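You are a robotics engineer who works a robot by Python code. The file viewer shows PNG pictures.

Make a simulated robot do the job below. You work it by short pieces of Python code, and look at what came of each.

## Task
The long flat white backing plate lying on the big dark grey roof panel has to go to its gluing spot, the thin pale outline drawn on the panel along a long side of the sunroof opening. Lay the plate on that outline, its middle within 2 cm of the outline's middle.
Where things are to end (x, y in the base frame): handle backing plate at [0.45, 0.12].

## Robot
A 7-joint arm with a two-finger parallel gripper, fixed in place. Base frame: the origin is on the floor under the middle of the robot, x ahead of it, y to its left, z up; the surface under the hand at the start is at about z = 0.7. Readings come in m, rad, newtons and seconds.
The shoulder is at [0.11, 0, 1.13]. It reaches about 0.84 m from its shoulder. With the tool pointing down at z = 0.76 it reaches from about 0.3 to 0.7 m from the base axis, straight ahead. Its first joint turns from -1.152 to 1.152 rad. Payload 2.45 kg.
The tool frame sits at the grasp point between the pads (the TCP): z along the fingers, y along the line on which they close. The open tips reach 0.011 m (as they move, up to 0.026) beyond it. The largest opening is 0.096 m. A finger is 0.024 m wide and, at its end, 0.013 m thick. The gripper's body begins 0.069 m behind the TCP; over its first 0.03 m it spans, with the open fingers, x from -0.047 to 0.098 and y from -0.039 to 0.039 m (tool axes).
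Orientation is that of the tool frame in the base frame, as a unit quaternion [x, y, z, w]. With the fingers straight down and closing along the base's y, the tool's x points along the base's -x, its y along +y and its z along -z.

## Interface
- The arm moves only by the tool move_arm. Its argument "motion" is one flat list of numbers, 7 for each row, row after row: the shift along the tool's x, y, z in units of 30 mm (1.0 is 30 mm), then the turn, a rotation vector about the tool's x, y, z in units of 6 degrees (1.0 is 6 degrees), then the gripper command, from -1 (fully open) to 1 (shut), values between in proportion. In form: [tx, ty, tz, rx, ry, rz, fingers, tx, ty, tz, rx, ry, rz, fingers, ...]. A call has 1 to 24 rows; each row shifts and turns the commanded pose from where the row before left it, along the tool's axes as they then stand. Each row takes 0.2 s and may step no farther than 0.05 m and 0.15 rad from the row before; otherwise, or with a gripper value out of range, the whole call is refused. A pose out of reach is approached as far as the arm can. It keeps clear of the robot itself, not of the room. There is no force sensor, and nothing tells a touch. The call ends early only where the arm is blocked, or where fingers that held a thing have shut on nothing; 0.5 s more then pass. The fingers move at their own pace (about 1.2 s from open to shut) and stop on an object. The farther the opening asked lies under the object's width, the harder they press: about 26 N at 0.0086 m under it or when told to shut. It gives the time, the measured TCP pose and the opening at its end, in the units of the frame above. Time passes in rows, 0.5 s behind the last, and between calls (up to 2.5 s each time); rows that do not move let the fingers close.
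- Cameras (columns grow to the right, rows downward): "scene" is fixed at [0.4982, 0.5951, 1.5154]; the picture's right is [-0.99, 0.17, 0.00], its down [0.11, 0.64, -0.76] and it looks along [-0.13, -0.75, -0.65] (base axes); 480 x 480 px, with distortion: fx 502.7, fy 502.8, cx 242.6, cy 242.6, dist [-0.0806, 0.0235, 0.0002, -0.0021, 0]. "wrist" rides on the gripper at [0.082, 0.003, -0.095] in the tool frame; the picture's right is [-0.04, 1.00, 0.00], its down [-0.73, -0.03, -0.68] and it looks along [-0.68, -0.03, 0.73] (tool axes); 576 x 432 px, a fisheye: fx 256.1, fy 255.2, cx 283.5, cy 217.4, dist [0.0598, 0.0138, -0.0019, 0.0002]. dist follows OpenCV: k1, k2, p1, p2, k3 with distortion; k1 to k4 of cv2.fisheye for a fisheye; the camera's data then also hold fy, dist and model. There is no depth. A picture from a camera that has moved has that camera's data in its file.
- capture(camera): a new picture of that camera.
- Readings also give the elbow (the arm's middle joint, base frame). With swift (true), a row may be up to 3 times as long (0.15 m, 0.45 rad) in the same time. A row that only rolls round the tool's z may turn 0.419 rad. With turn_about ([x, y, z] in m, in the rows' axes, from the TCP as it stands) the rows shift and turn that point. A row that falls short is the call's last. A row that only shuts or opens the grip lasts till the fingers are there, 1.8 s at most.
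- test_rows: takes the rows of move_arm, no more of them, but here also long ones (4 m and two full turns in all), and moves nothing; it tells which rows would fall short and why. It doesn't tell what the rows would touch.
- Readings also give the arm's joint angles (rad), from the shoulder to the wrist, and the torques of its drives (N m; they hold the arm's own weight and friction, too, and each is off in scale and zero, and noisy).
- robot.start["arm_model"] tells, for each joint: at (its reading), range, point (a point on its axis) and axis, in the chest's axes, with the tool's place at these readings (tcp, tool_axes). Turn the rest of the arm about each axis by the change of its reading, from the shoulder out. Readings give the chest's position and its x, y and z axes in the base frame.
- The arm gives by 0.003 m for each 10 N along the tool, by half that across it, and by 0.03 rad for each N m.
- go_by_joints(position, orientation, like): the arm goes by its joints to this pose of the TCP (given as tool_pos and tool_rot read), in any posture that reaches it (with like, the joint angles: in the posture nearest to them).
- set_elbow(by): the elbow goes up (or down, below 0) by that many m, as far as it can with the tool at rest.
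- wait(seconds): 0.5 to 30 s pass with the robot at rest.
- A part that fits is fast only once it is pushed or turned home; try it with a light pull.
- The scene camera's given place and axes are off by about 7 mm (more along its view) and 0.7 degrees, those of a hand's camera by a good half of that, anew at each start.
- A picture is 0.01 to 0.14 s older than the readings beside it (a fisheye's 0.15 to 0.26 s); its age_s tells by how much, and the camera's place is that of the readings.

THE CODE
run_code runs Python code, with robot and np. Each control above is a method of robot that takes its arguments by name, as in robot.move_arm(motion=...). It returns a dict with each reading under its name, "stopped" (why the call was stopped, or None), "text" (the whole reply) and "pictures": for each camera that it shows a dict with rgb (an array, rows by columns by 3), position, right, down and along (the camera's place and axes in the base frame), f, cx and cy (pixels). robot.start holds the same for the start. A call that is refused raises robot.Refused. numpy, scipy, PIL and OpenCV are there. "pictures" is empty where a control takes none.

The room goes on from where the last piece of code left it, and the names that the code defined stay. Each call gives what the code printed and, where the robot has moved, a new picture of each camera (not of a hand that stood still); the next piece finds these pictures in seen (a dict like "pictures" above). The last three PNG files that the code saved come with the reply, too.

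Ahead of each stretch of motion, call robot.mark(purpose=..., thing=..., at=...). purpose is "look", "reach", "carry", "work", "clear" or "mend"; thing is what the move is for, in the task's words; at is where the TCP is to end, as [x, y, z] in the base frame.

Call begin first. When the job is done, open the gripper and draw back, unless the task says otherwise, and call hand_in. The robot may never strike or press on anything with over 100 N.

Request:
begin()

```text
The code runs in /workdir/runs/start0.
t: 0.0
tool_pos: [0.3454, 0.0538, 1.1087]
tool_rot: [0.001, 1.0, 0.0, 0.0]
finger_gap: 0.0961
joint angles: [-0.164, -0.18, 0.054, 2.279, 0.01, 1.04, 0.213]
joint torques: [0.55, -5.12, 0.57, -6.07, -0.04, -0.04, 0.01]
elbow: [0.0833, -0.0024, 1.451]
chest position: [0.1105, -0.0002, 1.13]
chest axes: [[1.0, -0.0002, 0.0], [0.0002, 1.0, 0.0], [0.0, 0.0, 1.0]]
at 0 s; pictures: scene, wrist
```

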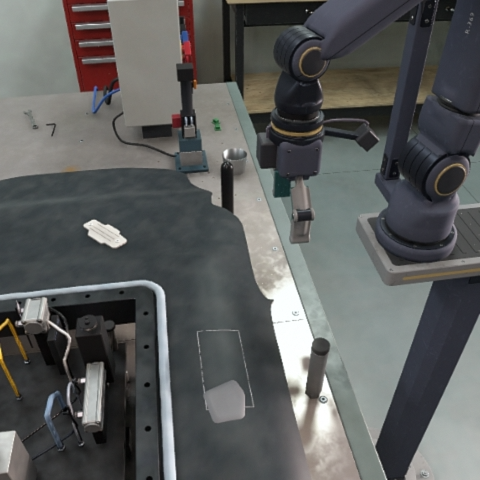

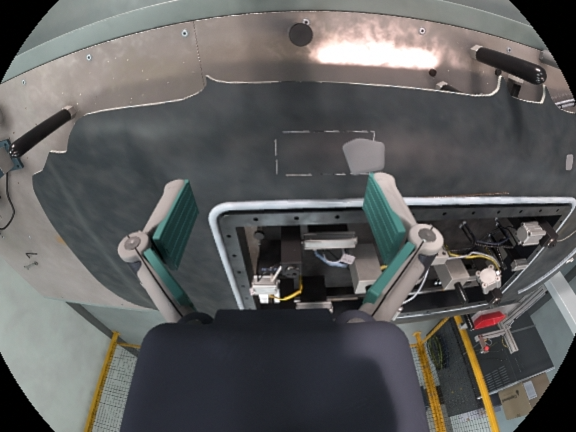

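```python
from PIL import Image
import cv2
print(robot.start.keys())
print({k:v for k,v in robot.start.items() if k not in ('pictures',)})
P=robot.start['pictures']
for k,v in P.items():
    print(k,{a:b for a,b in v.items() if a!='rgb'})
def crop(img,box,s,name):
    im=Image.fromarray(img).crop(box); im=im.resize((im.width*s,im.height*s),Image.BICUBIC); im.save(name)
crop(P['scene']['rgb'],(60,195,150,270),10,'a.png')
crop(P['scene']['rgb'],(170,310,290,440),7,'b.png')
crop(P['wrist']['rgb'],(260,110,410,200),6,'c.png')
```

```text
dict_keys(['stopped', 'text', 't', 'tool_pos', 'tool_rot', 'finger_gap', 'joint angles', 'joint torques', 'elbow', 'chest position', 'chest axes', 'pictures', 'arm_model'])
{'stopped': None, 'text': 't: 0.0\ntool_pos: [0.3454, 0.0538, 1.1087]\ntool_rot: [0.001, 1.0, 0.0, 0.0]\nfinger_gap: 0.0961\njoint angles: [-0.164, -0.18, 0.054, 2.279, 0.01, 1.04, 0.213]\njoint torques: [0.55, -5.12, 0.57, -6.07, -0.04, -0.04, 0.01]\nelbow: [0.0833, -0.0024, 1.451]\nchest position: [0.1105, -0.0002, 1.13]\nchest axes: [[1.0, -0.0002, 0.0], [0.0002, 1.0, 0.0], [0.0, 0.0, 1.0]]', 't': 0.0, 'tool_pos': [0.3454, 0.0538, 1.1087], 'tool_rot': [0.001, 1.0, 0.0, 0.0], 'finger_gap': 0.0961, 'joint angles': [-0.164, -0.18, 0.054, 2.279, 0.01, 1.04, 0.213], 'joint torques': [0.55, -5.12, 0.57, -6.07, -0.04, -0.04, 0.01], 'elbow': [0.0833, -0.0024, 1.451], 'chest position': [0.1105, -0.0002, 1.13], 'chest axes': [[1.0, -0.0002, 0.0], [0.0002, 1.0, 0.0], [0.0, 0.0, 1.0]], 'arm_model': {'at': [-0.16424, -0.1789, 0.0548, 2.27975, 0.01117, 1.04057, 0.21276], 'range': [[-1.11701, 1.11701], [-1.46608, 2.05949], [-2.56563, 2.56563], [0.03491, 2.56563], [-2.86234, 2.86234], [-2.00713, 2.00713], [-3.00197, 3.00197]], 'point': [[0.0, 0.0, -0.116], [0.0, 0.0, 0.0], [-0.017, -0.0028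, 0.0952], [-0.0299, -0.0034, 0.3222], [0.0641, 0.0172, 0.298], [0.2347, 0.054, 0.1956], [0.2347, 0.054, 0.1306]], 'axis': [[0.0, 0.0, -1.0], [-0.1634, 0.9866, 0.0], [-0.1756, -0.0291, 0.984], [-0.2164, 0.9762, -0.0098], [0.8433, 0.1819, -0.5058], [-0.2109, 0.9775, -0.0001], [0.0, -0.0001, -1.0]], 'slides': [False, False, False, False, False, False, False], 'tcp': [0.2347, 0.054, -0.021], 'tool_axes': [[-1.0, 0.0001, 0.0], [0.0001, 1.0, -0.0001], [0.0, -0.0001, -1.0]]}}
scene {'position': array([0.4982, 0.5951, 1.5154]), 'right': array([-0.9862,  0.1656,  0.    ]), 'down': array([ 0.108 ,  0.6432, -0.758 ]), 'along': array([-0.1255, -0.7475, -0.6523]), 'f': 502.7, 'cx': 242.6, 'cy': 242.6, 'fy': 502.8, 'dist': array([-0.0806,  0.0235,  0.0002, -0.0021,  0.    ]), 'model': 'radial', 'age_s': 0.027}
wrist {'position': array([0.262 , 0.0577, 1.2031]), 'right': array([ 4.010e-02,  9.992e-01, -6.000e-04]), 'down': array([ 0.7345, -0.0291,  0.678 ]), 'along': array([ 0.6774, -0.0276, -0.7351]), 'f': 256.1, 'cx': 283.5, 'cy': 217.4, 'fy': 255.2, 'dist': array([ 0.0598,  0.0138, -0.0019,  0.0002]), 'model': 'fisheye', 'age_s': 0.241}
at 0 s; pictures: a.png, b.png, c.png
```

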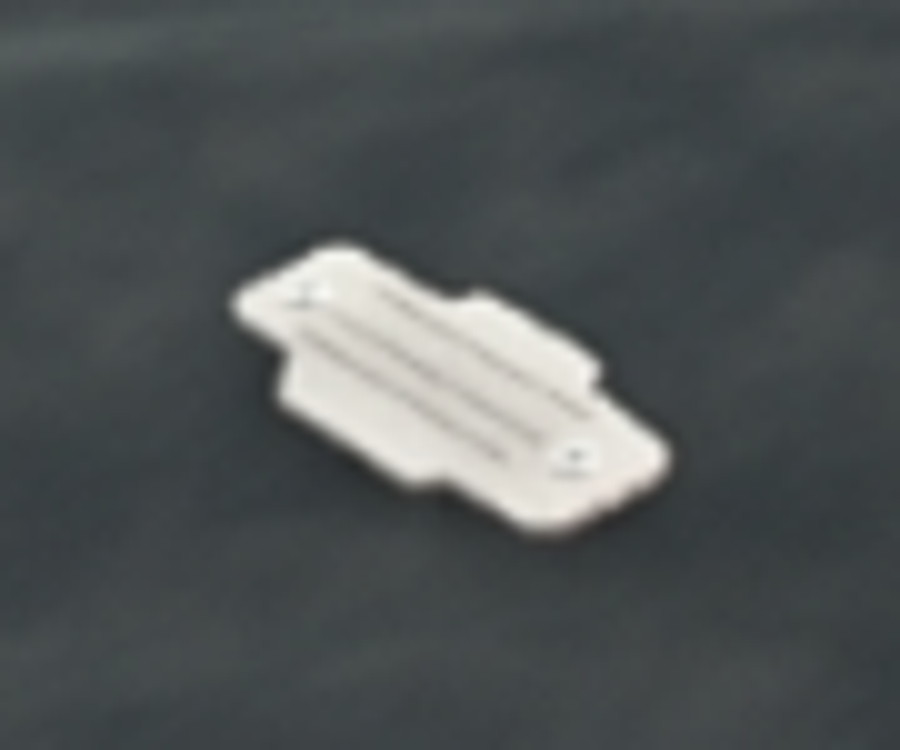

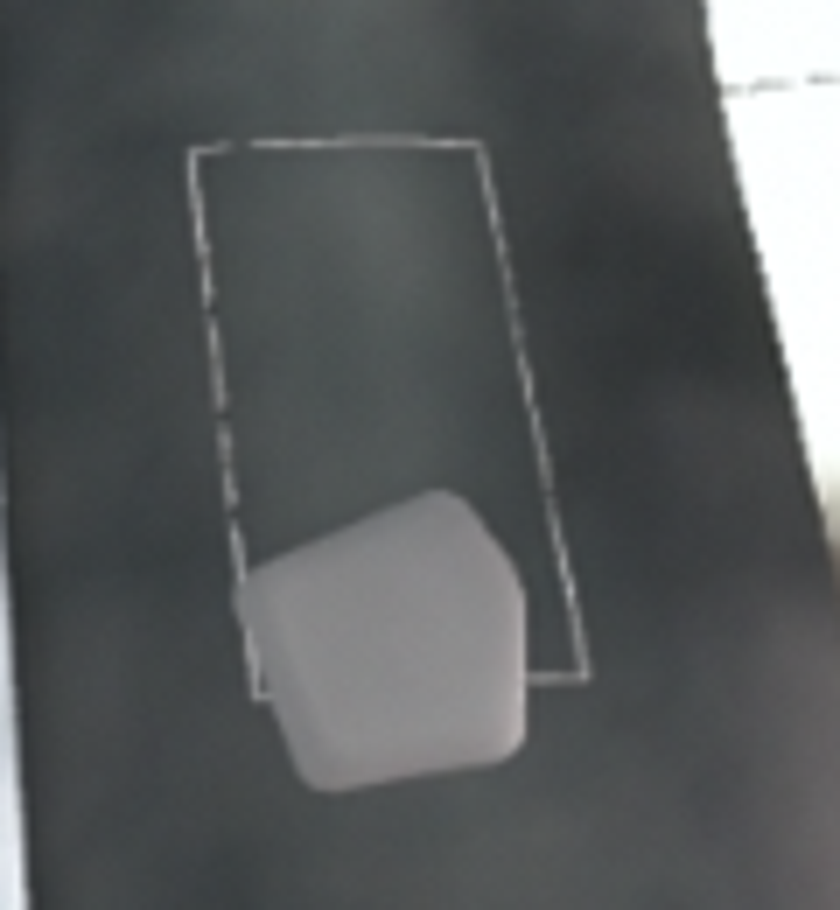

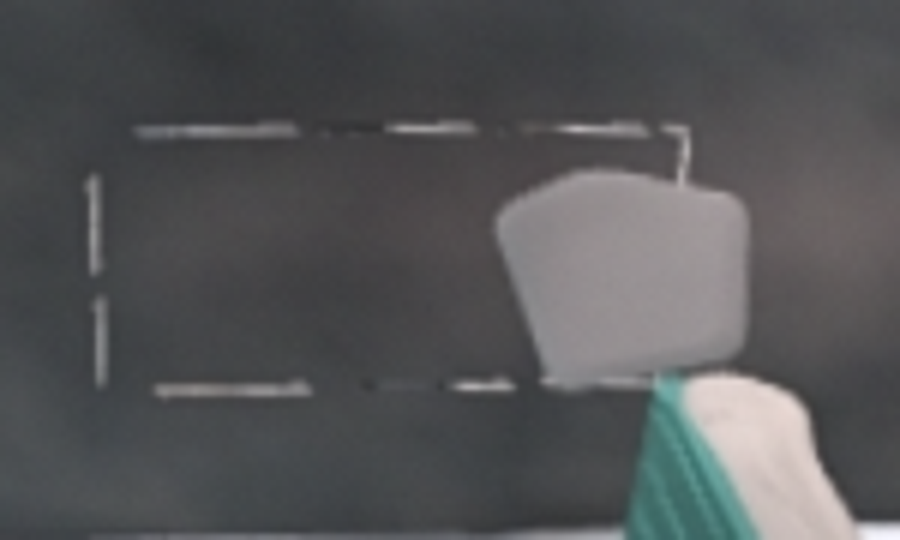

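```python
def ray(c,u,v):
    K=np.array([[c['f'],0,c['cx']],[0,c['fy'],c['cy']],[0,0,1.]])
    p=np.array([[[u,v]]],float)
    if c['model']=='fisheye': n=cv2.fisheye.undistortPoints(p,K,np.array(c['dist'],float))[0,0]
    else: n=cv2.undistortPoints(p,K,np.array(c['dist'],float))[0,0]
    d=n[0]*np.array(c['right'])+n[1]*np.array(c['down'])+np.array(c['along'])
    return np.array(c['position']),d/np.linalg.norm(d)
def onz(c,u,v,z):
    o,d=ray(c,u,v); return o+d*(z-o[2])/d[2]
def proj(c,X):
    X=np.atleast_2d(np.array(X,float))-np.array(c['position'])
    Y=np.stack([X@np.array(c['right']),X@np.array(c['down']),X@np.array(c['along'])],1)
    K=np.array([[c['f'],0,c['cx']],[0,c['fy'],c['cy']],[0,0,1.]])
    if c['model']=='fisheye':
        r=np.hypot(Y[:,0],Y[:,1]); th=np.arctan2(r,Y[:,2]); k=c['dist']
        td=th*(1+k[0]*th**2+k[1]*th**4+k[2]*th**6+k[3]*th**8)
        return np.stack([c['cx']+c['f']*td*Y[:,0]/r,c['cy']+c['fy']*td*Y[:,1]/r],1)
    return cv2.projectPoints(Y,np.zeros(3),np.zeros(3),K,np.array(c['dist'],float))[0][:,0]
def tri(rs):
    A=np.zeros((3,3));b=np.zeros(3)
    for o,d in rs:
        M=np.eye(3)-np.outer(d,d);A+=M;b+=M@o
    X=np.linalg.solve(A,b)
    return X.round(4),[round(float(np.linalg.norm(np.cross(X-o,d))),4) for o,d in rs]
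S=P['scene'];W=P['wrist']
def cp(box,s,x,y): return (box[0]+(x+.5)/s-.5, box[1]+(y+.5)/s-.5)
sb=lambda x,y:cp((170,310),7,x,y); wb=lambda x,y:cp((260,110),6,x,y)
for n,a,b in [('c1',(192,150),(100,390)),('c2',(482,143),(92,132)),('c3',(588,677),(688,129)),('c4',(257,697),(675,385)),
  ('p1',(445,490),(495,220)),('p2',(522,590),(595,172)),('p3',(520,755),(745,200)),('p4',(315,790),(742,355)),('p5',(237,585),(550,385))]:
    print(n,tri([ray(S,*sb(*a)),ray(W,*wb(*b))]))
sa=lambda x,y:cp((60,195),10,x,y)
for z in (0.70,0.72,0.74):
    print(z,[onz(S,*sa(*a),z)[:2].round(3) for a in [(225,300),(345,235),(680,455),(540,540),(280,400),(415,490),(480,290),(602,362)]])
Image.fromarray(S['rgb']).resize((1200,1200),Image.BICUBIC).save('a.png')
Image.fromarray(W['rgb']).resize((1440,1080),Image.BICUBIC).save('b.png')
```

```text
c1 (array([0.4873, 0.0395, 0.8487]), [0.0051, 0.0051])
c2 (array([0.4164, 0.0408, 0.8375]), [0.0047, 0.0047])
c3 (array([0.4171, 0.1934, 0.8393]), [0.0035, 0.0035])
c4 (array([0.4873, 0.1961, 0.8552]), [0.0027, 0.0027])
p1 (array([0.441 , 0.1436, 0.844 ]), [0.0042, 0.0042])
p2 (array([0.4283, 0.1699, 0.8408]), [0.0044, 0.0044])
p3 (array([0.4352, 0.2112, 0.8432]), [0.0038, 0.0038])
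p4 (array([0.4789, 0.2162, 0.851 ]), [0.0039, 0.0039])
p5 (array([0.4896, 0.163 , 0.8487]), [0.0044, 0.0044])
0.7 [array([ 0.743, -0.48 ]), array([ 0.713, -0.503]), array([ 0.624, -0.397]), array([ 0.658, -0.37 ]), array([ 0.726, -0.436]), array([ 0.69 , -0.394]), array([ 0.677, -0.473]), array([ 0.644, -0.437])]
0.72 [array([ 0.737, -0.454]), array([ 0.708, -0.476]), array([ 0.621, -0.372]), array([ 0.654, -0.346]), array([ 0.72 , -0.411]), array([ 0.685, -0.37 ]), array([ 0.672, -0.447]), array([ 0.641, -0.412])]
0.74 [array([ 0.731, -0.427]), array([ 0.703, -0.449]), array([ 0.618, -0.348]), array([ 0.65 , -0.322]), array([ 0.715, -0.385]), array([ 0.68 , -0.346]), array([ 0.668, -0.421]), array([ 0.637, -0.387])]
at 0 s; pictures: a.png, b.png
```

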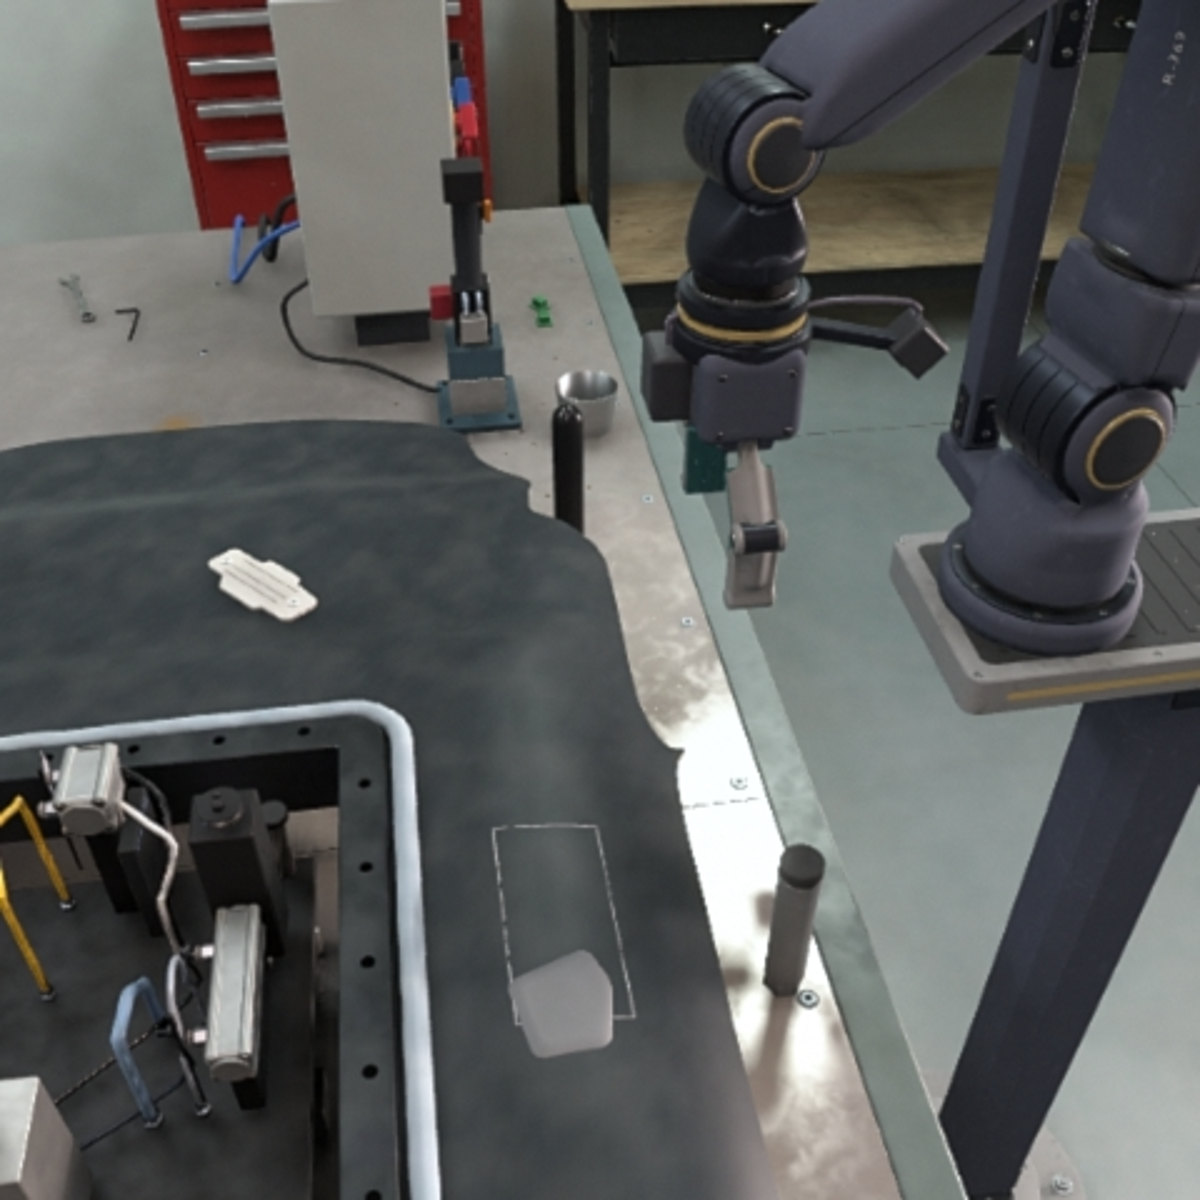

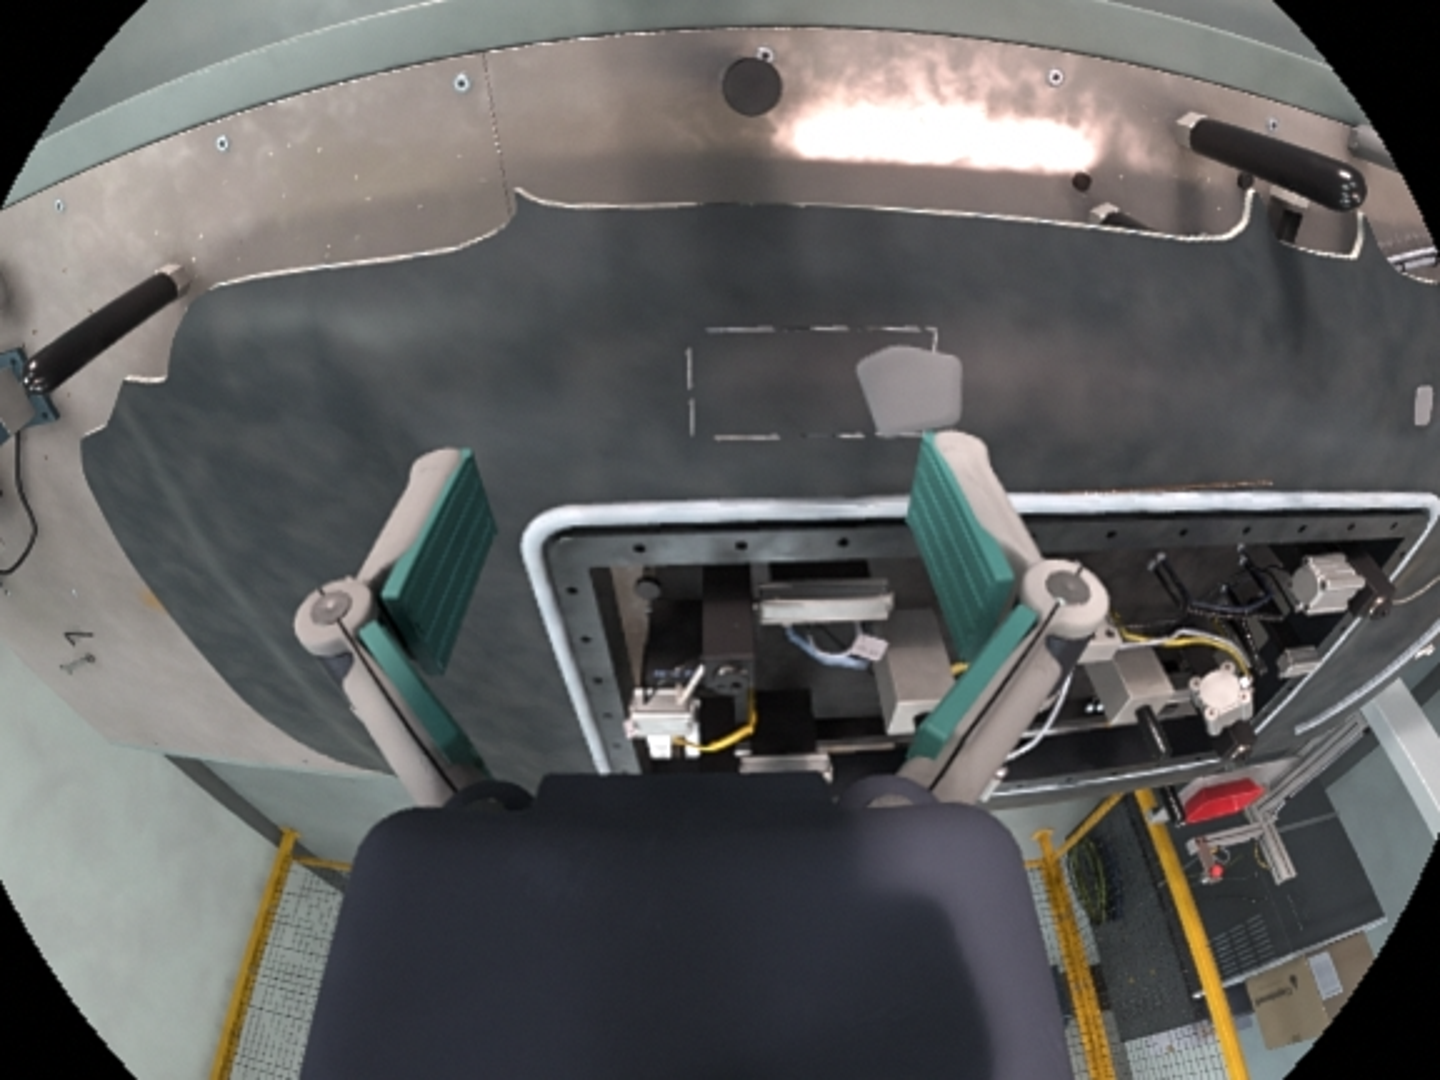

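```python
for z in (0.82,0.84,0.86,0.88):
    pts=np.array([onz(S,*sa(*a),z) for a in [(225,300),(345,235),(680,455),(540,540),(280,400),(415,490),(480,290),(602,362)]])
    c=pts[:4].mean(0); ax=(pts[0]+pts[1]-pts[2]-pts[3])/2
    print(z,c.round(3),np.linalg.norm(ax).round(3),np.degrees(np.arctan2(ax[1],ax[0])).round(1),np.linalg.norm(pts[0]-pts[1]).round(3),np.linalg.norm((pts[4]+pts[5]-pts[6]-pts[7])/2).round(3),(proj(W,pts)*2.5).round(0).tolist())
f=lambda x,y:((x+.5)/2.5-.5,(y+.5)/2.5-.5)
for n,a,b in [('screw1',(739,782),(462,82)),('screw2',(687,622),(222,143)),('screw3',(648,498),(60,205)),('screw0',(808,998),(765,54)),('post',(802,863),(752,87)),
 ('tip',(682,749),(519,189)),('hole',(365,783),(640,548)),('hole',(366,866),(741,545)),('hole',(368,962),(843,542)),('hole',(304,731),(572,590)),('hole',(219,740),(586,639)),('hole',(134,749),(598,681)),('notch',(528,482),(126,379)),('notch',(467,436),(84,437))]:
    print(n,tri([ray(S,*f(*a)),ray(W,*f(*b))]))
crop(W['rgb'],(100,170,220,330),6,'a.png')
```

```text
0.82 [ 0.657 -0.285  0.82 ] 0.118 -51.3 0.032 0.053 [[353.0, 620.0], [327.0, 603.0], [375.0, 545.0], [409.0, 568.0], [379.0, 611.0], [399.0, 589.0], [335.0, 581.0], [350.0, 560.0]]
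0.84 [ 0.653 -0.26   0.84 ] 0.115 -51.3 0.031 0.051 [[366.0, 632.0], [340.0, 615.0], [390.0, 558.0], [424.0, 581.0], [393.0, 622.0], [414.0, 601.0], [348.0, 593.0], [364.0, 572.0]]
0.86 [ 0.648 -0.235  0.86 ] 0.111 -51.3 0.03 0.05 [[380.0, 644.0], [353.0, 627.0], [406.0, 572.0], [440.0, 594.0], [408.0, 635.0], [430.0, 614.0], [362.0, 606.0], [379.0, 586.0]]
0.88 [ 0.644 -0.209  0.88 ] 0.108 -51.3 0.029 0.048 [[395.0, 657.0], [368.0, 641.0], [424.0, 586.0], [458.0, 609.0], [424.0, 649.0], [447.0, 629.0], [378.0, 620.0], [396.0, 600.0]]
screw1 (array([ 0.2602, -0.1329,  0.6579]), [0.0054, 0.0054])
screw2 (array([ 0.259 , -0.3681,  0.6519]), [0.0095, 0.0095])
screw3 (array([ 0.2615, -0.5614,  0.6802]), [0.0122, 0.0122])
screw0 (array([0.262 , 0.0995, 0.6669]), [0.0033, 0.0033])
post (array([0.2786, 0.0814, 0.8149]), [0.004, 0.004])
tip (array([ 0.3319, -0.0622,  0.7897]), [0.004, 0.004])
hole (array([ 0.5701, -0.0019,  0.8647]), [0.0051, 0.0051])
hole (array([0.5712, 0.0702, 0.864 ]), [0.0045, 0.0045])
hole (array([0.5718, 0.1439, 0.8638]), [0.004, 0.004])
hole (array([ 0.6122, -0.0598,  0.8646]), [0.0055, 0.0055])
hole (array([ 0.672 , -0.0595,  0.8655]), [0.0052, 0.0052])
hole (array([ 0.7313, -0.0592,  0.8667]), [0.0053, 0.0053])
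notch (array([ 0.409 , -0.418 ,  0.8155]), [0.009, 0.009])
notch (array([ 0.4594, -0.5237,  0.8084]), [0.0102, 0.0102])
at 0 s; pictures: a.png
```

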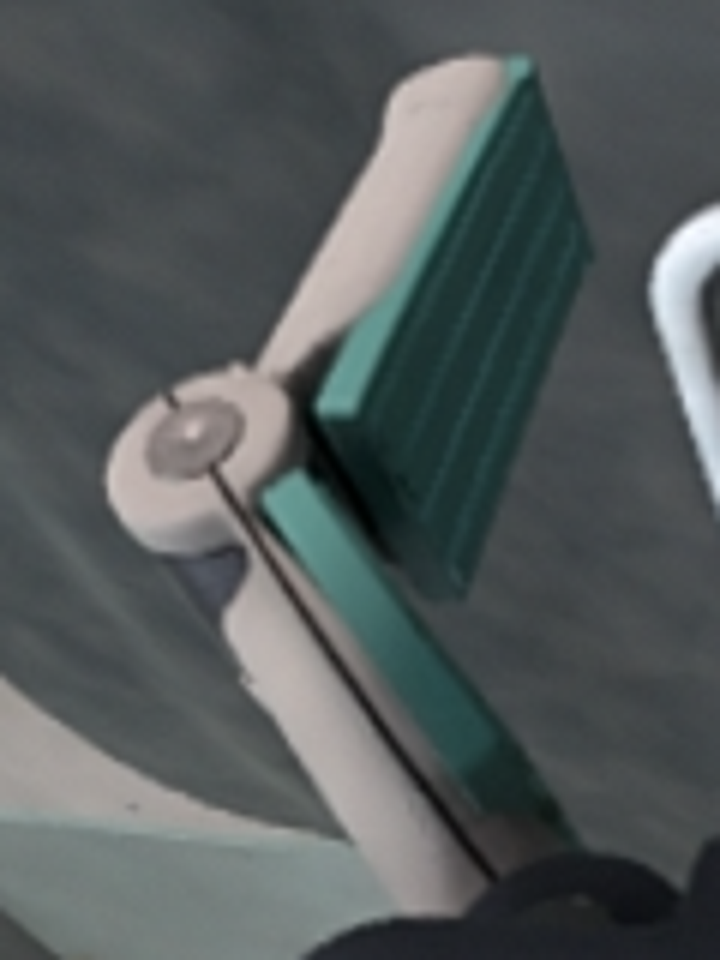

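```python
from scipy.spatial.transform import Rotation as R, Slerp
R0=R.from_quat([0,1,0,0])
def yawR(deg): return R.from_euler('z',deg,degrees=True)*R0
def gcmd(gap): return float(np.clip(1-2*gap/0.096,-1,1))
cur=dict(p=np.array(robot.start['tool_pos']),r=R.from_quat(robot.start['tool_rot']),g=-1.)
def rows_from(poses,p,r):
    out=[]
    for q,s,g in poses:
        out+=list(r.inv().apply(q-p)/0.03)+list((r.inv()*s).as_rotvec()/np.radians(6))+[g]
        p,r=q,s
    return [float(x) for x in out]
def line(p1,r1,g1,n):
    sl=Slerp([0,1],R.concatenate([cur['r'],r1])); o=[]
    for i in range(1,n+1):
        t=i/n; s=t*t*(3-2*t)
        o.append((cur['p']+(np.array(p1)-cur['p'])*s,sl(s),cur['g']+(g1-cur['g'])*min(1,s*1.3)))
    return o
log=[]
def do(poses):
    res=robot.move_arm(motion=rows_from(poses,cur['p'],cur['r']))
    cur.update(p=np.array(poses[-1][0]),r=poses[-1][1],g=poses[-1][2])
    log.append(res); print(res['text']); print('cmd',cur['p'].round(4),cur['r'].as_quat().round(4))
    return res
ps=line([0.640,-0.228,0.975],yawR(-51),gcmd(0.07),15)
print(robot.test_rows(motion=rows_from(ps+[(np.array([0.655,-0.255,0.86]),yawR(-51),0)],cur['p'],cur['r']))['text'])
```

```text
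every row is in reach
at 0 s; pictures: scene, wrist
```

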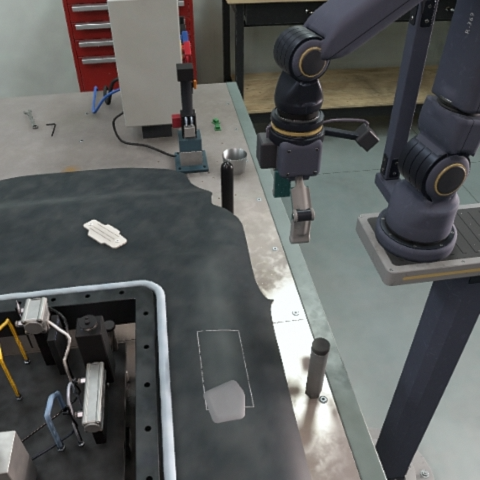

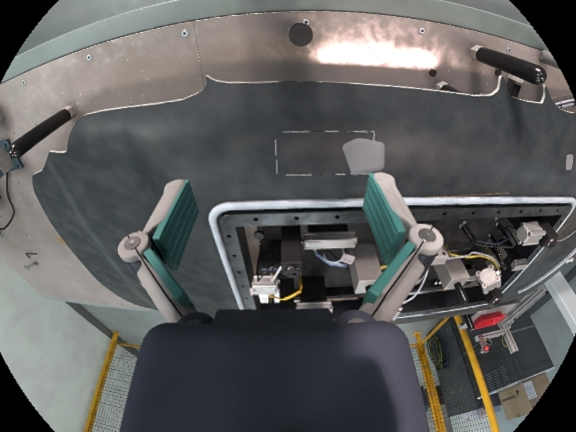

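```python
robot.mark(purpose="reach",thing="handle backing plate",at=[0.648,-0.235,0.88])
r1=do(ps)
```

```text
t: 3.5
tool_pos: [0.6388, -0.2279, 0.9766]
tool_rot: [0.429, 0.903, 0.0, -0.001]
finger_gap: 0.0713
joint angles: [0.304, 1.033, -0.239, 0.918, 0.218, 1.215, 0.38]
joint torques: [0.73, -21.62, -0.05, -5.9, -0.03, -0.1, -0.04]
elbow: [0.3862, -0.0942, 1.272]
joints allow a turn about the tool's z of: [2.793, -3.665]
chest position: [0.1105, -0.0002, 1.13]
chest axes: [[1.0, 0.0, 0.0], [0.0, 1.0, 0.0], [0.0, 0.0, 1.0]]
cmd [ 0.64  -0.228  0.975] [0.4305 0.9026 0.     0.    ]
at 4 s; pictures: scene, wrist
```

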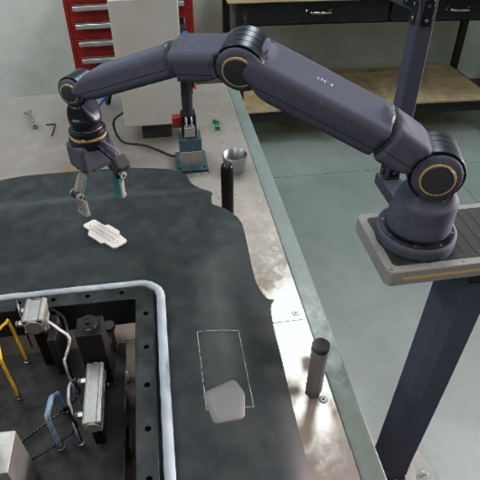

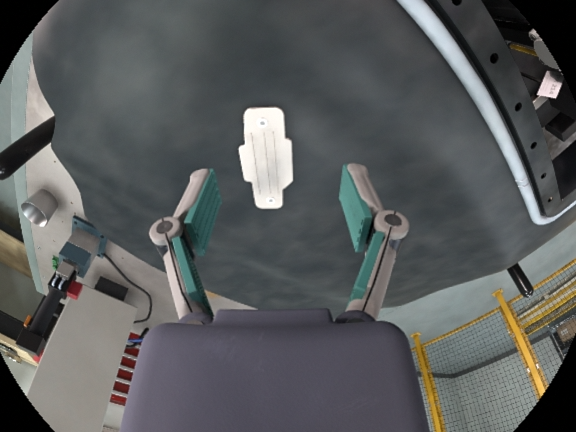

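```python
W1=seen['wrist'];S1=seen['scene']
print({a:b for a,b in W1.items() if a!='rgb'})
crop(W1['rgb'],(215,95,320,220),9,'a.png')
crop(W1['rgb'],(140,150,420,290),5,'b.png')
crop(S1['rgb'],(50,130,150,260),9,'c.png')
```

```text
{'position': array([ 0.5905, -0.1613,  1.0702]), 'right': array([ 0.7989,  0.6015, -0.0012]), 'down': array([ 0.443 , -0.5871,  0.6776]), 'along': array([ 0.4069, -0.5419, -0.7355]), 'f': 256.1, 'cx': 283.5, 'cy': 217.4, 'fy': 255.2, 'dist': array([ 0.0598,  0.0138, -0.0019,  0.0002]), 'model': 'fisheye', 'age_s': 0.254}
at 4 s; pictures: a.png, b.png, c.png
```

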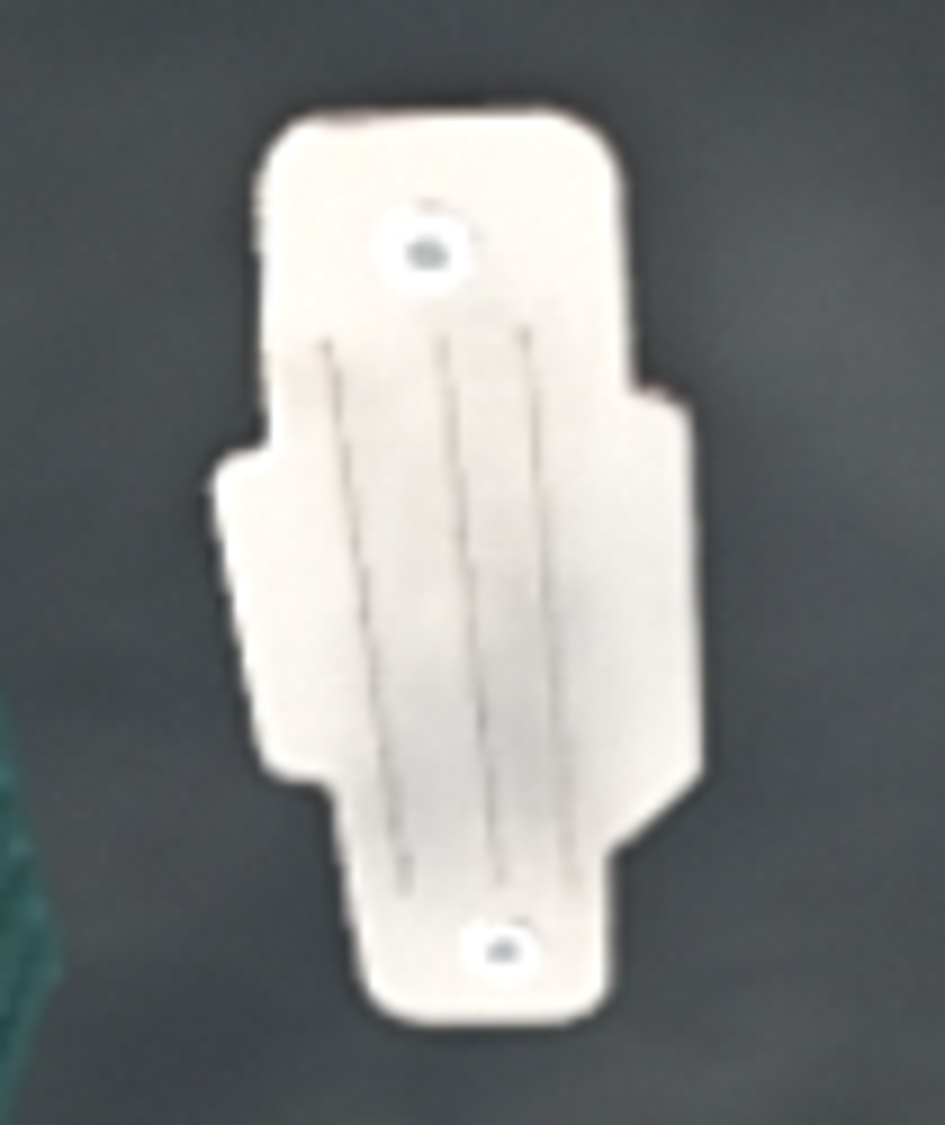

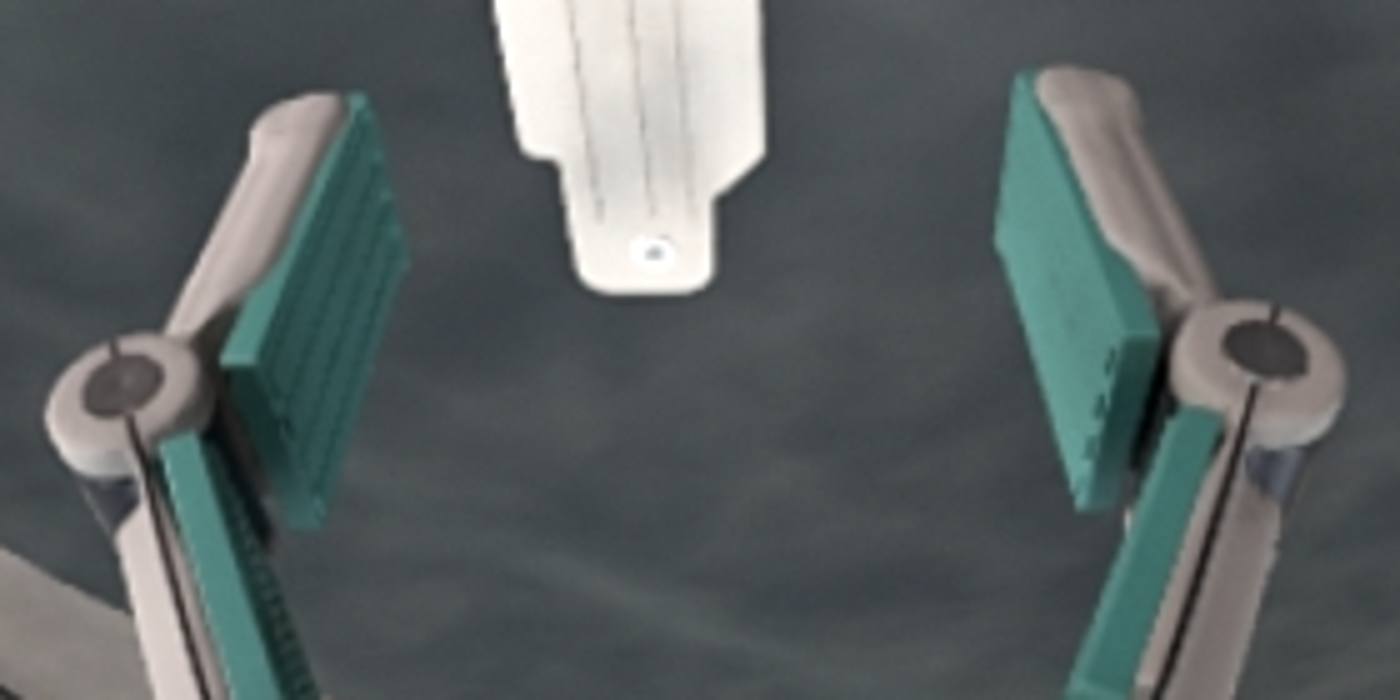

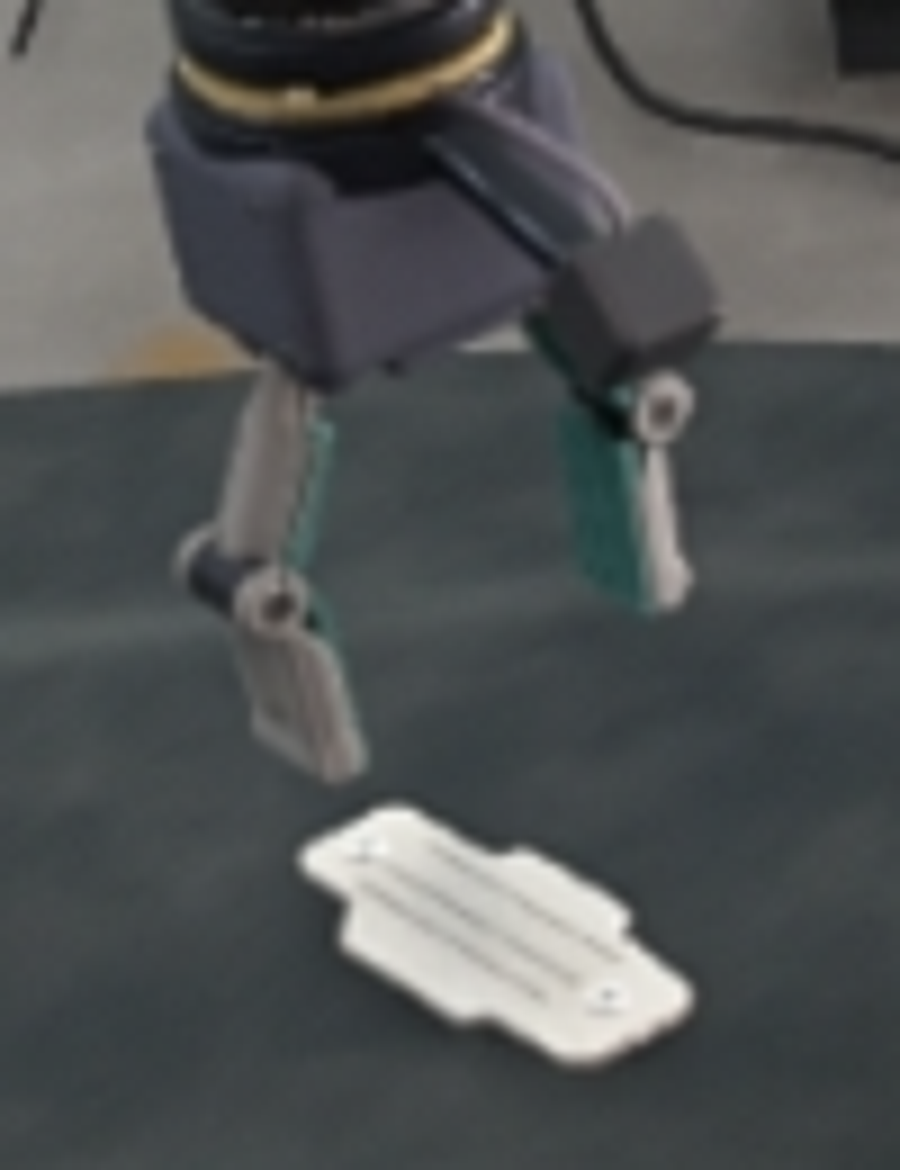

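```python
w1=lambda x,y:cp((215,95),9,x,y)
for n,a,b in [('bossN',(575,456),(427,254)),('bossF',(311,289),(502,950))]:
    print(n,tri([ray(S,*sa(*a)),ray(W1,*w1(*b))]))
for X in [(0.5701,-0.0019,0.8647),(0.6122,-0.0598,0.8646),(0.672,-0.0595,0.8655),(0.7313,-0.0592,0.8667),(0.79,-0.059,0.867),(0.409,-0.418,0.8155),(0.4594,-0.5237,0.8084)]:
    print(X,proj(W1,X).round(1))
def cropg(img,box,s,name,g=0.6):
    crop((255*(img/255.)**g).astype(np.uint8),box,s,name)
cropg(W1['rgb'],(396,0,576,230),5,'a.png')
cropg(W['rgb'],(200,190,380,315),7,'b.png')
cropg(S['rgb'],(0,270,180,480),6,'c.png')
```

```text
bossN (array([ 0.6299, -0.2531,  0.8212]), [0.002, 0.002])
bossF (array([ 0.6939, -0.3313,  0.8168]), [0.0052, 0.0052])
(0.5701, -0.0019, 0.8647) [[ 407.9 -158.3]]
(0.6122, -0.0598, 0.8646) [[400.9 -64.2]]
(0.672, -0.0595, 0.8655) [[454.8  -1.5]]
(0.7313, -0.0592, 0.8667) [[492.4  55.5]]
(0.79, -0.059, 0.867) [[516.5 102.6]]
(0.409, -0.418, 0.8155) [[ 54.  139.2]]
(0.4594, -0.5237, 0.8084) [[ 79.9 203.1]]
at 4 s; pictures: a.png, b.png, c.png
```

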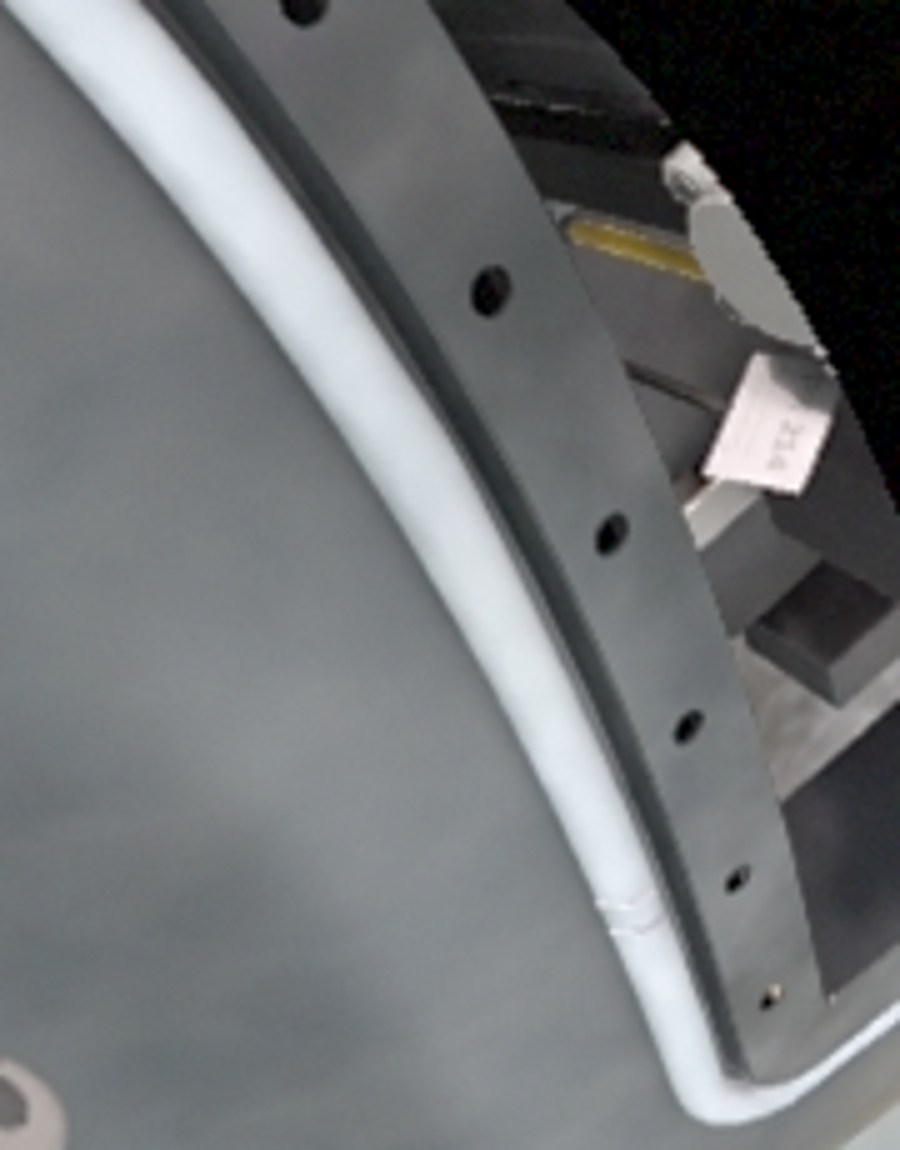

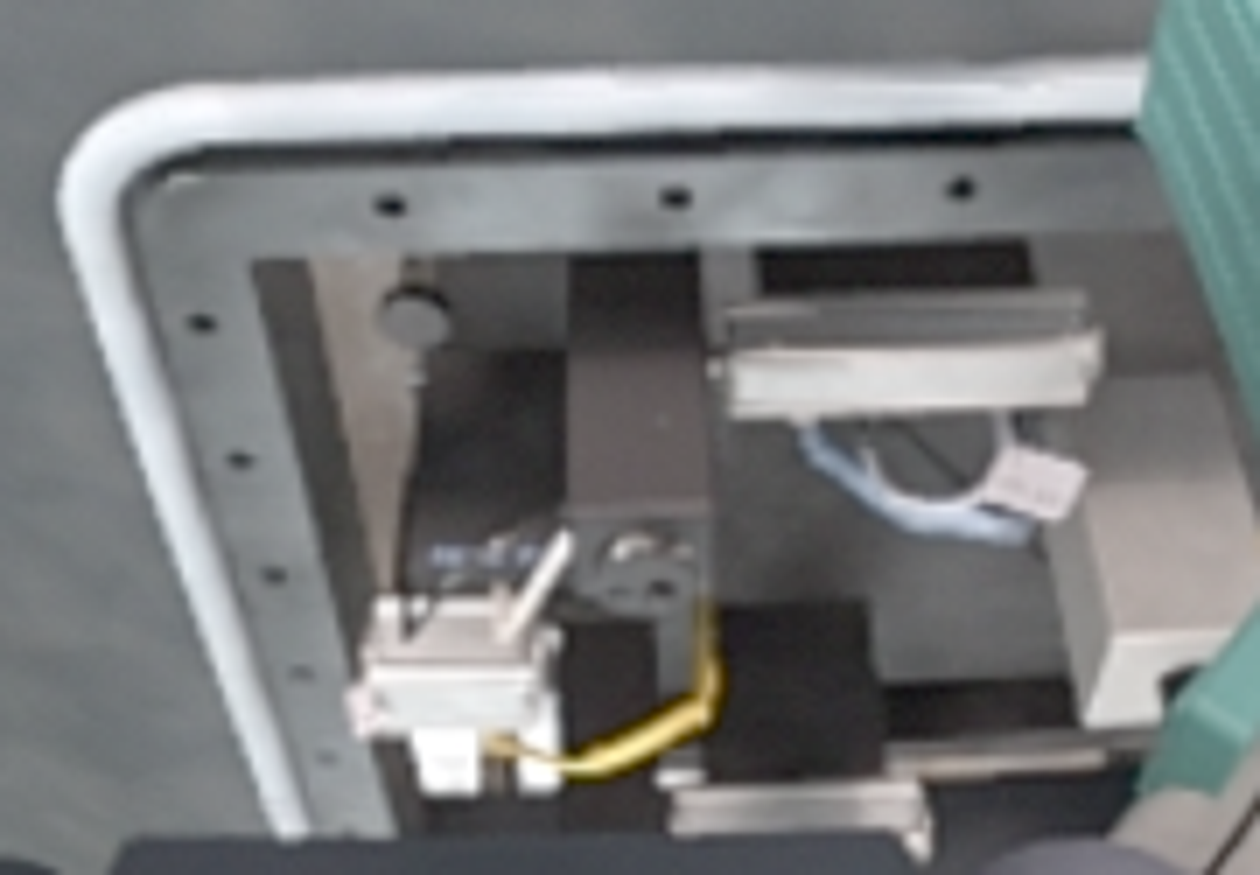

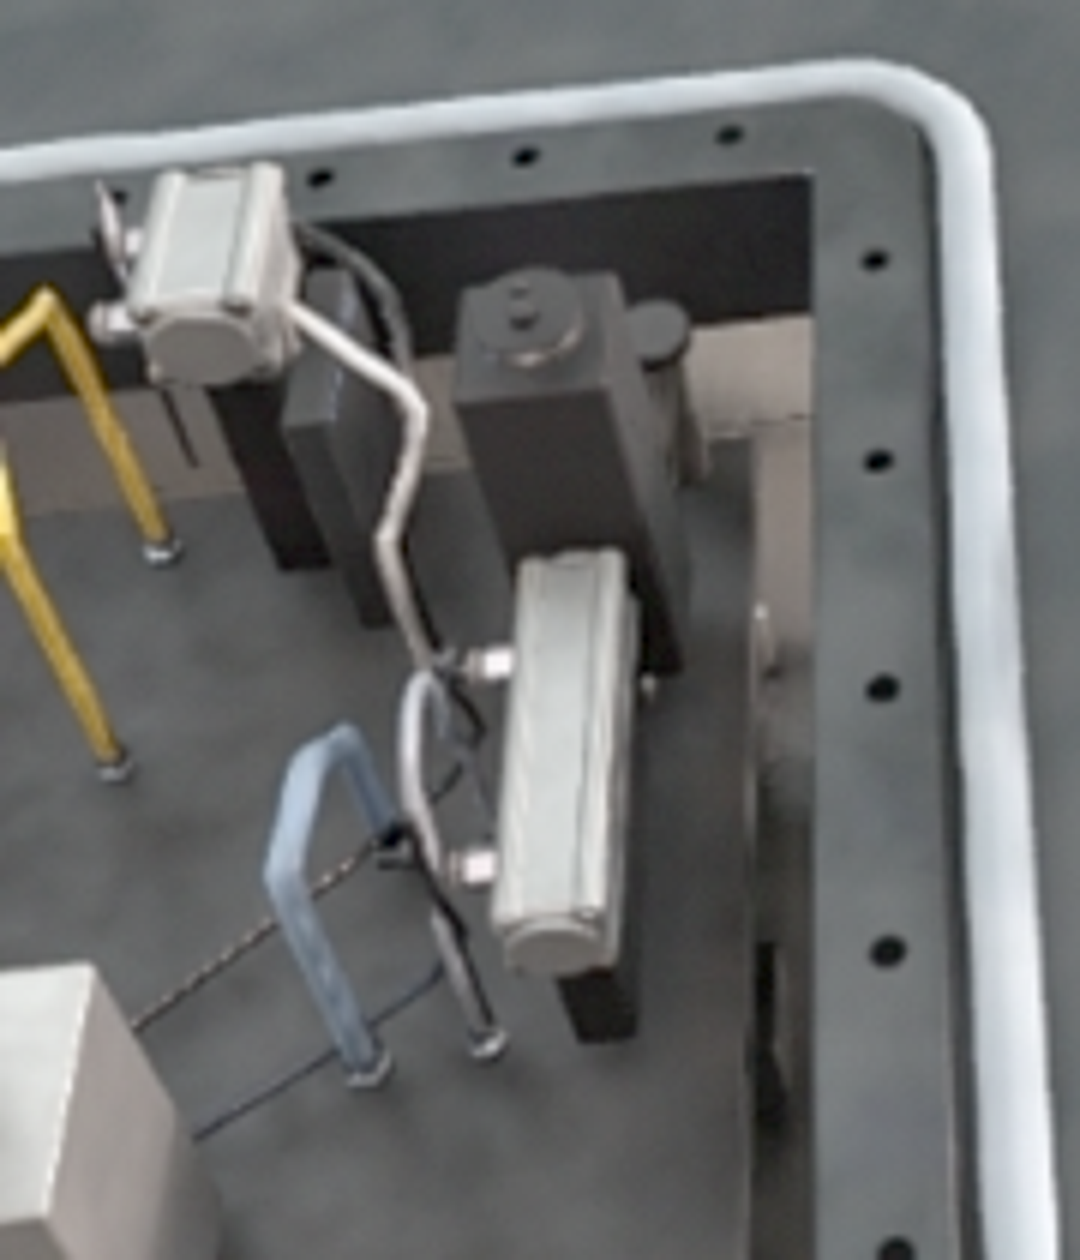

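```python
from scipy.optimize import least_squares
c_=robot.capture(camera='wrist'); print(c_['text']); W1b=c_['pictures']['wrist']
print(W1b['position'],W1b['along'],np.abs(W1b['rgb'].astype(int)-W1['rgb']).mean(), cv2.phaseCorrelate(W1b['rgb'][90:220,225:320,1].astype(float),W1['rgb'][90:220,225:320,1].astype(float)))
cams={'S':S,'W0':W,'W1':W1}
a1=lambda x,y:cp((396,0),5,x,y); a0=lambda x,y:cp((200,190),7,x,y); as_=lambda x,y:cp((0,270),6,x,y)
obs={
'h1':{'S':as_(875,260),'W0':a0(390,205)},
'h2':{'S':as_(878,461),'W0':a0(675,197)},
'h3':{'S':as_(882,688),'W0':a0(961,188)},
'g1':{'S':as_(729,135),'W0':a0(202,323)},
'g2':{'S':as_(525,156),'W0':a0(239,460),'W1':a1(304,3)},
'g3':{'S':as_(320,178),'W0':a0(274,575),'W1':a1(490,291)},
'g4':{'W0':a0(303,673),'W1':a1(611,534)},
'g5':{'W0':a0(327,757),'W1':a1(688,727)},
'bN':{'S':sa(575,456),'W1':w1(427,254)},
'bF':{'S':sa(311,289),'W1':w1(502,950)},
's1':{'S':f(739,782),'W0':f(462,82)},
's2':{'S':f(687,622),'W0':f(222,143)},
's3':{'S':f(648,498),'W0':f(60,205)},
's0':{'S':f(808,998),'W0':f(765,54)},
'post':{'S':f(802,863),'W0':f(752,87)},
'c1':{'S':sb(192,150),'W0':wb(101,390)},
'c2':{'S':sb(482,143),'W0':wb(92,132)},
'c3':{'S':sb(588,677),'W0':wb(688,129)},
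'c4':{'S':sb(257,697),'W0':wb(668,384)},
}
b1=lambda x,y:cp((140,150),5,x,y); s1=lambda x,y:cp((50,130),9,x,y)
tools={'W0':(np.array(robot.start['tool_pos']),R.from_quat(robot.start['tool_rot'])),'W1':(np.array(c_['tool_pos']),R.from_quat(c_['tool_rot']))}
# finger features: (state, kind, sign y, cam, px)
fobs=[('W1','pin',-1,'W1',b1(124,385)),('W1','pin',1,'W1',b1(1266,349)),('W1','pin',-1,'S',s1(662,409)),('W1','pin',1,'S',s1(279,603)),
('W1','tipN',-1,'W1',b1(364,93)),('W1','tipF',-1,'W1',b1(410,262)),('W1','tipN',1,'W1',b1(1016,73)),('W1','tipF',1,'W1',b1(994,243)),
('W0','pin',-1,'W0',f(330,607)),('W0','pin',1,'W0',f(1066,586)),('W0','tipN',-1,'W0',f(472,449)),('W0','tipF',-1,'W0',f(497,532)),('W0','tipN',1,'W0',f(924,433)),('W0','tipF',1,'W0',f(906,518))]
def adj(c,d,e=None):
    M=np.stack([c['right'],c['down'],c['along']],1); d=np.array(d)+(0 if e is None else e)
    M2=M@R.from_rotvec(d[3:]).as_matrix()
    o=dict(c); o.update(position=np.array(c['position'])+M@d[:3],right=M2[:,0],down=M2[:,1],along=M2[:,2]); return o
def BA(verbose=True):
    names=list(obs); wn=[k for k in cams if k!='S']; st=sorted({o[0] for o in fobs})
    X0=[tri([ray(cams[k],*v) for k,v in obs[n].items()])[0] for n in names]
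    x0=np.r_[np.zeros(12+6*len(wn)),np.ravel(X0),np.ravel([[0.013,0.048,-0.025,0.011,gaps[s]/2,0.018] for s in st])]
    n0=12+6*len(wn); n1=n0+3*len(names)
    def getc(x):
        C={'S':adj(S,x[:6])}
        for i,k in enumerate(wn): C[k]=adj(cams[k],x[6:12],x[12+6*i:18+6*i])
        return C
    def fun(x):
        C=getc(x); r=[x[:3]/np.array([.004,.004,.007]),x[3:6]/.008,x[6:9]/.003,x[9:12]/.005]
        for i in range(len(wn)): r+=[x[12+6*i:15+6*i]/.0007,x[15+6*i:18+6*i]/.002]
        for i,n in enumerate(names):
            for k,v in obs[n].items(): r.append((proj(C[k],x[n0+3*i:n0+3*i+3])[0]-v)/0.4)
        for s,kind,sg,k,v in fobs:
            q=x[n1+6*st.index(s):][:6]
            T={'pin':[q[0],sg*q[1],q[2]],'tipN':[q[3],sg*q[4],q[5]],'tipF':[-q[3],sg*q[4],q[5]]}[kind]
            r.append((proj(C[k],tools[s][0]+tools[s][1].apply(T))[0]-v)/0.7)
        for s in st:
            q=x[n1+6*st.index(s):][:6]; q0=x[n1:n1+6]
            r.append([(q[0]-.013)/.002,(q[0]-q0[0])/.0001,(q[3]-.0115)/.001,(q[3]-q0[3])/.0001,(q[4]-gaps[s]/2)/.0005,((q[5]-q[2])-(q0[5]-q0[2]))/.0002])
            if s=='W0': r.append([(q[5]-.011)/.0007])
        return np.concatenate(r)
    so=least_squares(fun,x0,x_scale=0.01,loss='soft_l1',f_scale=1.5); x=so.x
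    sd=np.sqrt(np.diag(np.linalg.inv(so.jac.T@so.jac)))
    C=getc(x); X={n:x[n0+3*i:n0+3*i+3] for i,n in enumerate(names)}
    if verbose:
        print('cost',so.cost,'scene',x[:6].round(4),'wrist',x[6:12].round(4))
        for i,n in enumerate(names): print(n,X[n].round(4),sd[n0+3*i:n0+3*i+3].round(4),[np.linalg.norm(proj(C[k],X[n])[0]-v).round(1).item() for k,v in obs[n].items()])
        for s in st: print(s,x[n1+6*st.index(s):][:6].round(4))
    return C,X,x
gaps={'W0':0.096,'W1':0.0713}
C,X,xx=BA()
```

```text
taken
[ 0.5905 -0.1613  1.0702] [ 0.4069 -0.5419 -0.7355] 2.0227851187414267 ((-0.0012270096173239153, 0.49594975554593645), 1.0052113573155868)
Traceback (most recent call last):
  File "code8", line 29, in <module>
    tools={'W0':(np.array(robot.start['tool_pos']),R.from_quat(robot.start['tool_rot'])),'W1':(np.array(c_['tool_pos']),R.from_quat(c_['tool_rot']))}
                                                                                                        ~~^^^^^^^^^^^^
KeyError: 'tool_pos'
at 4 s; pictures: none, as the robot has not moved
```

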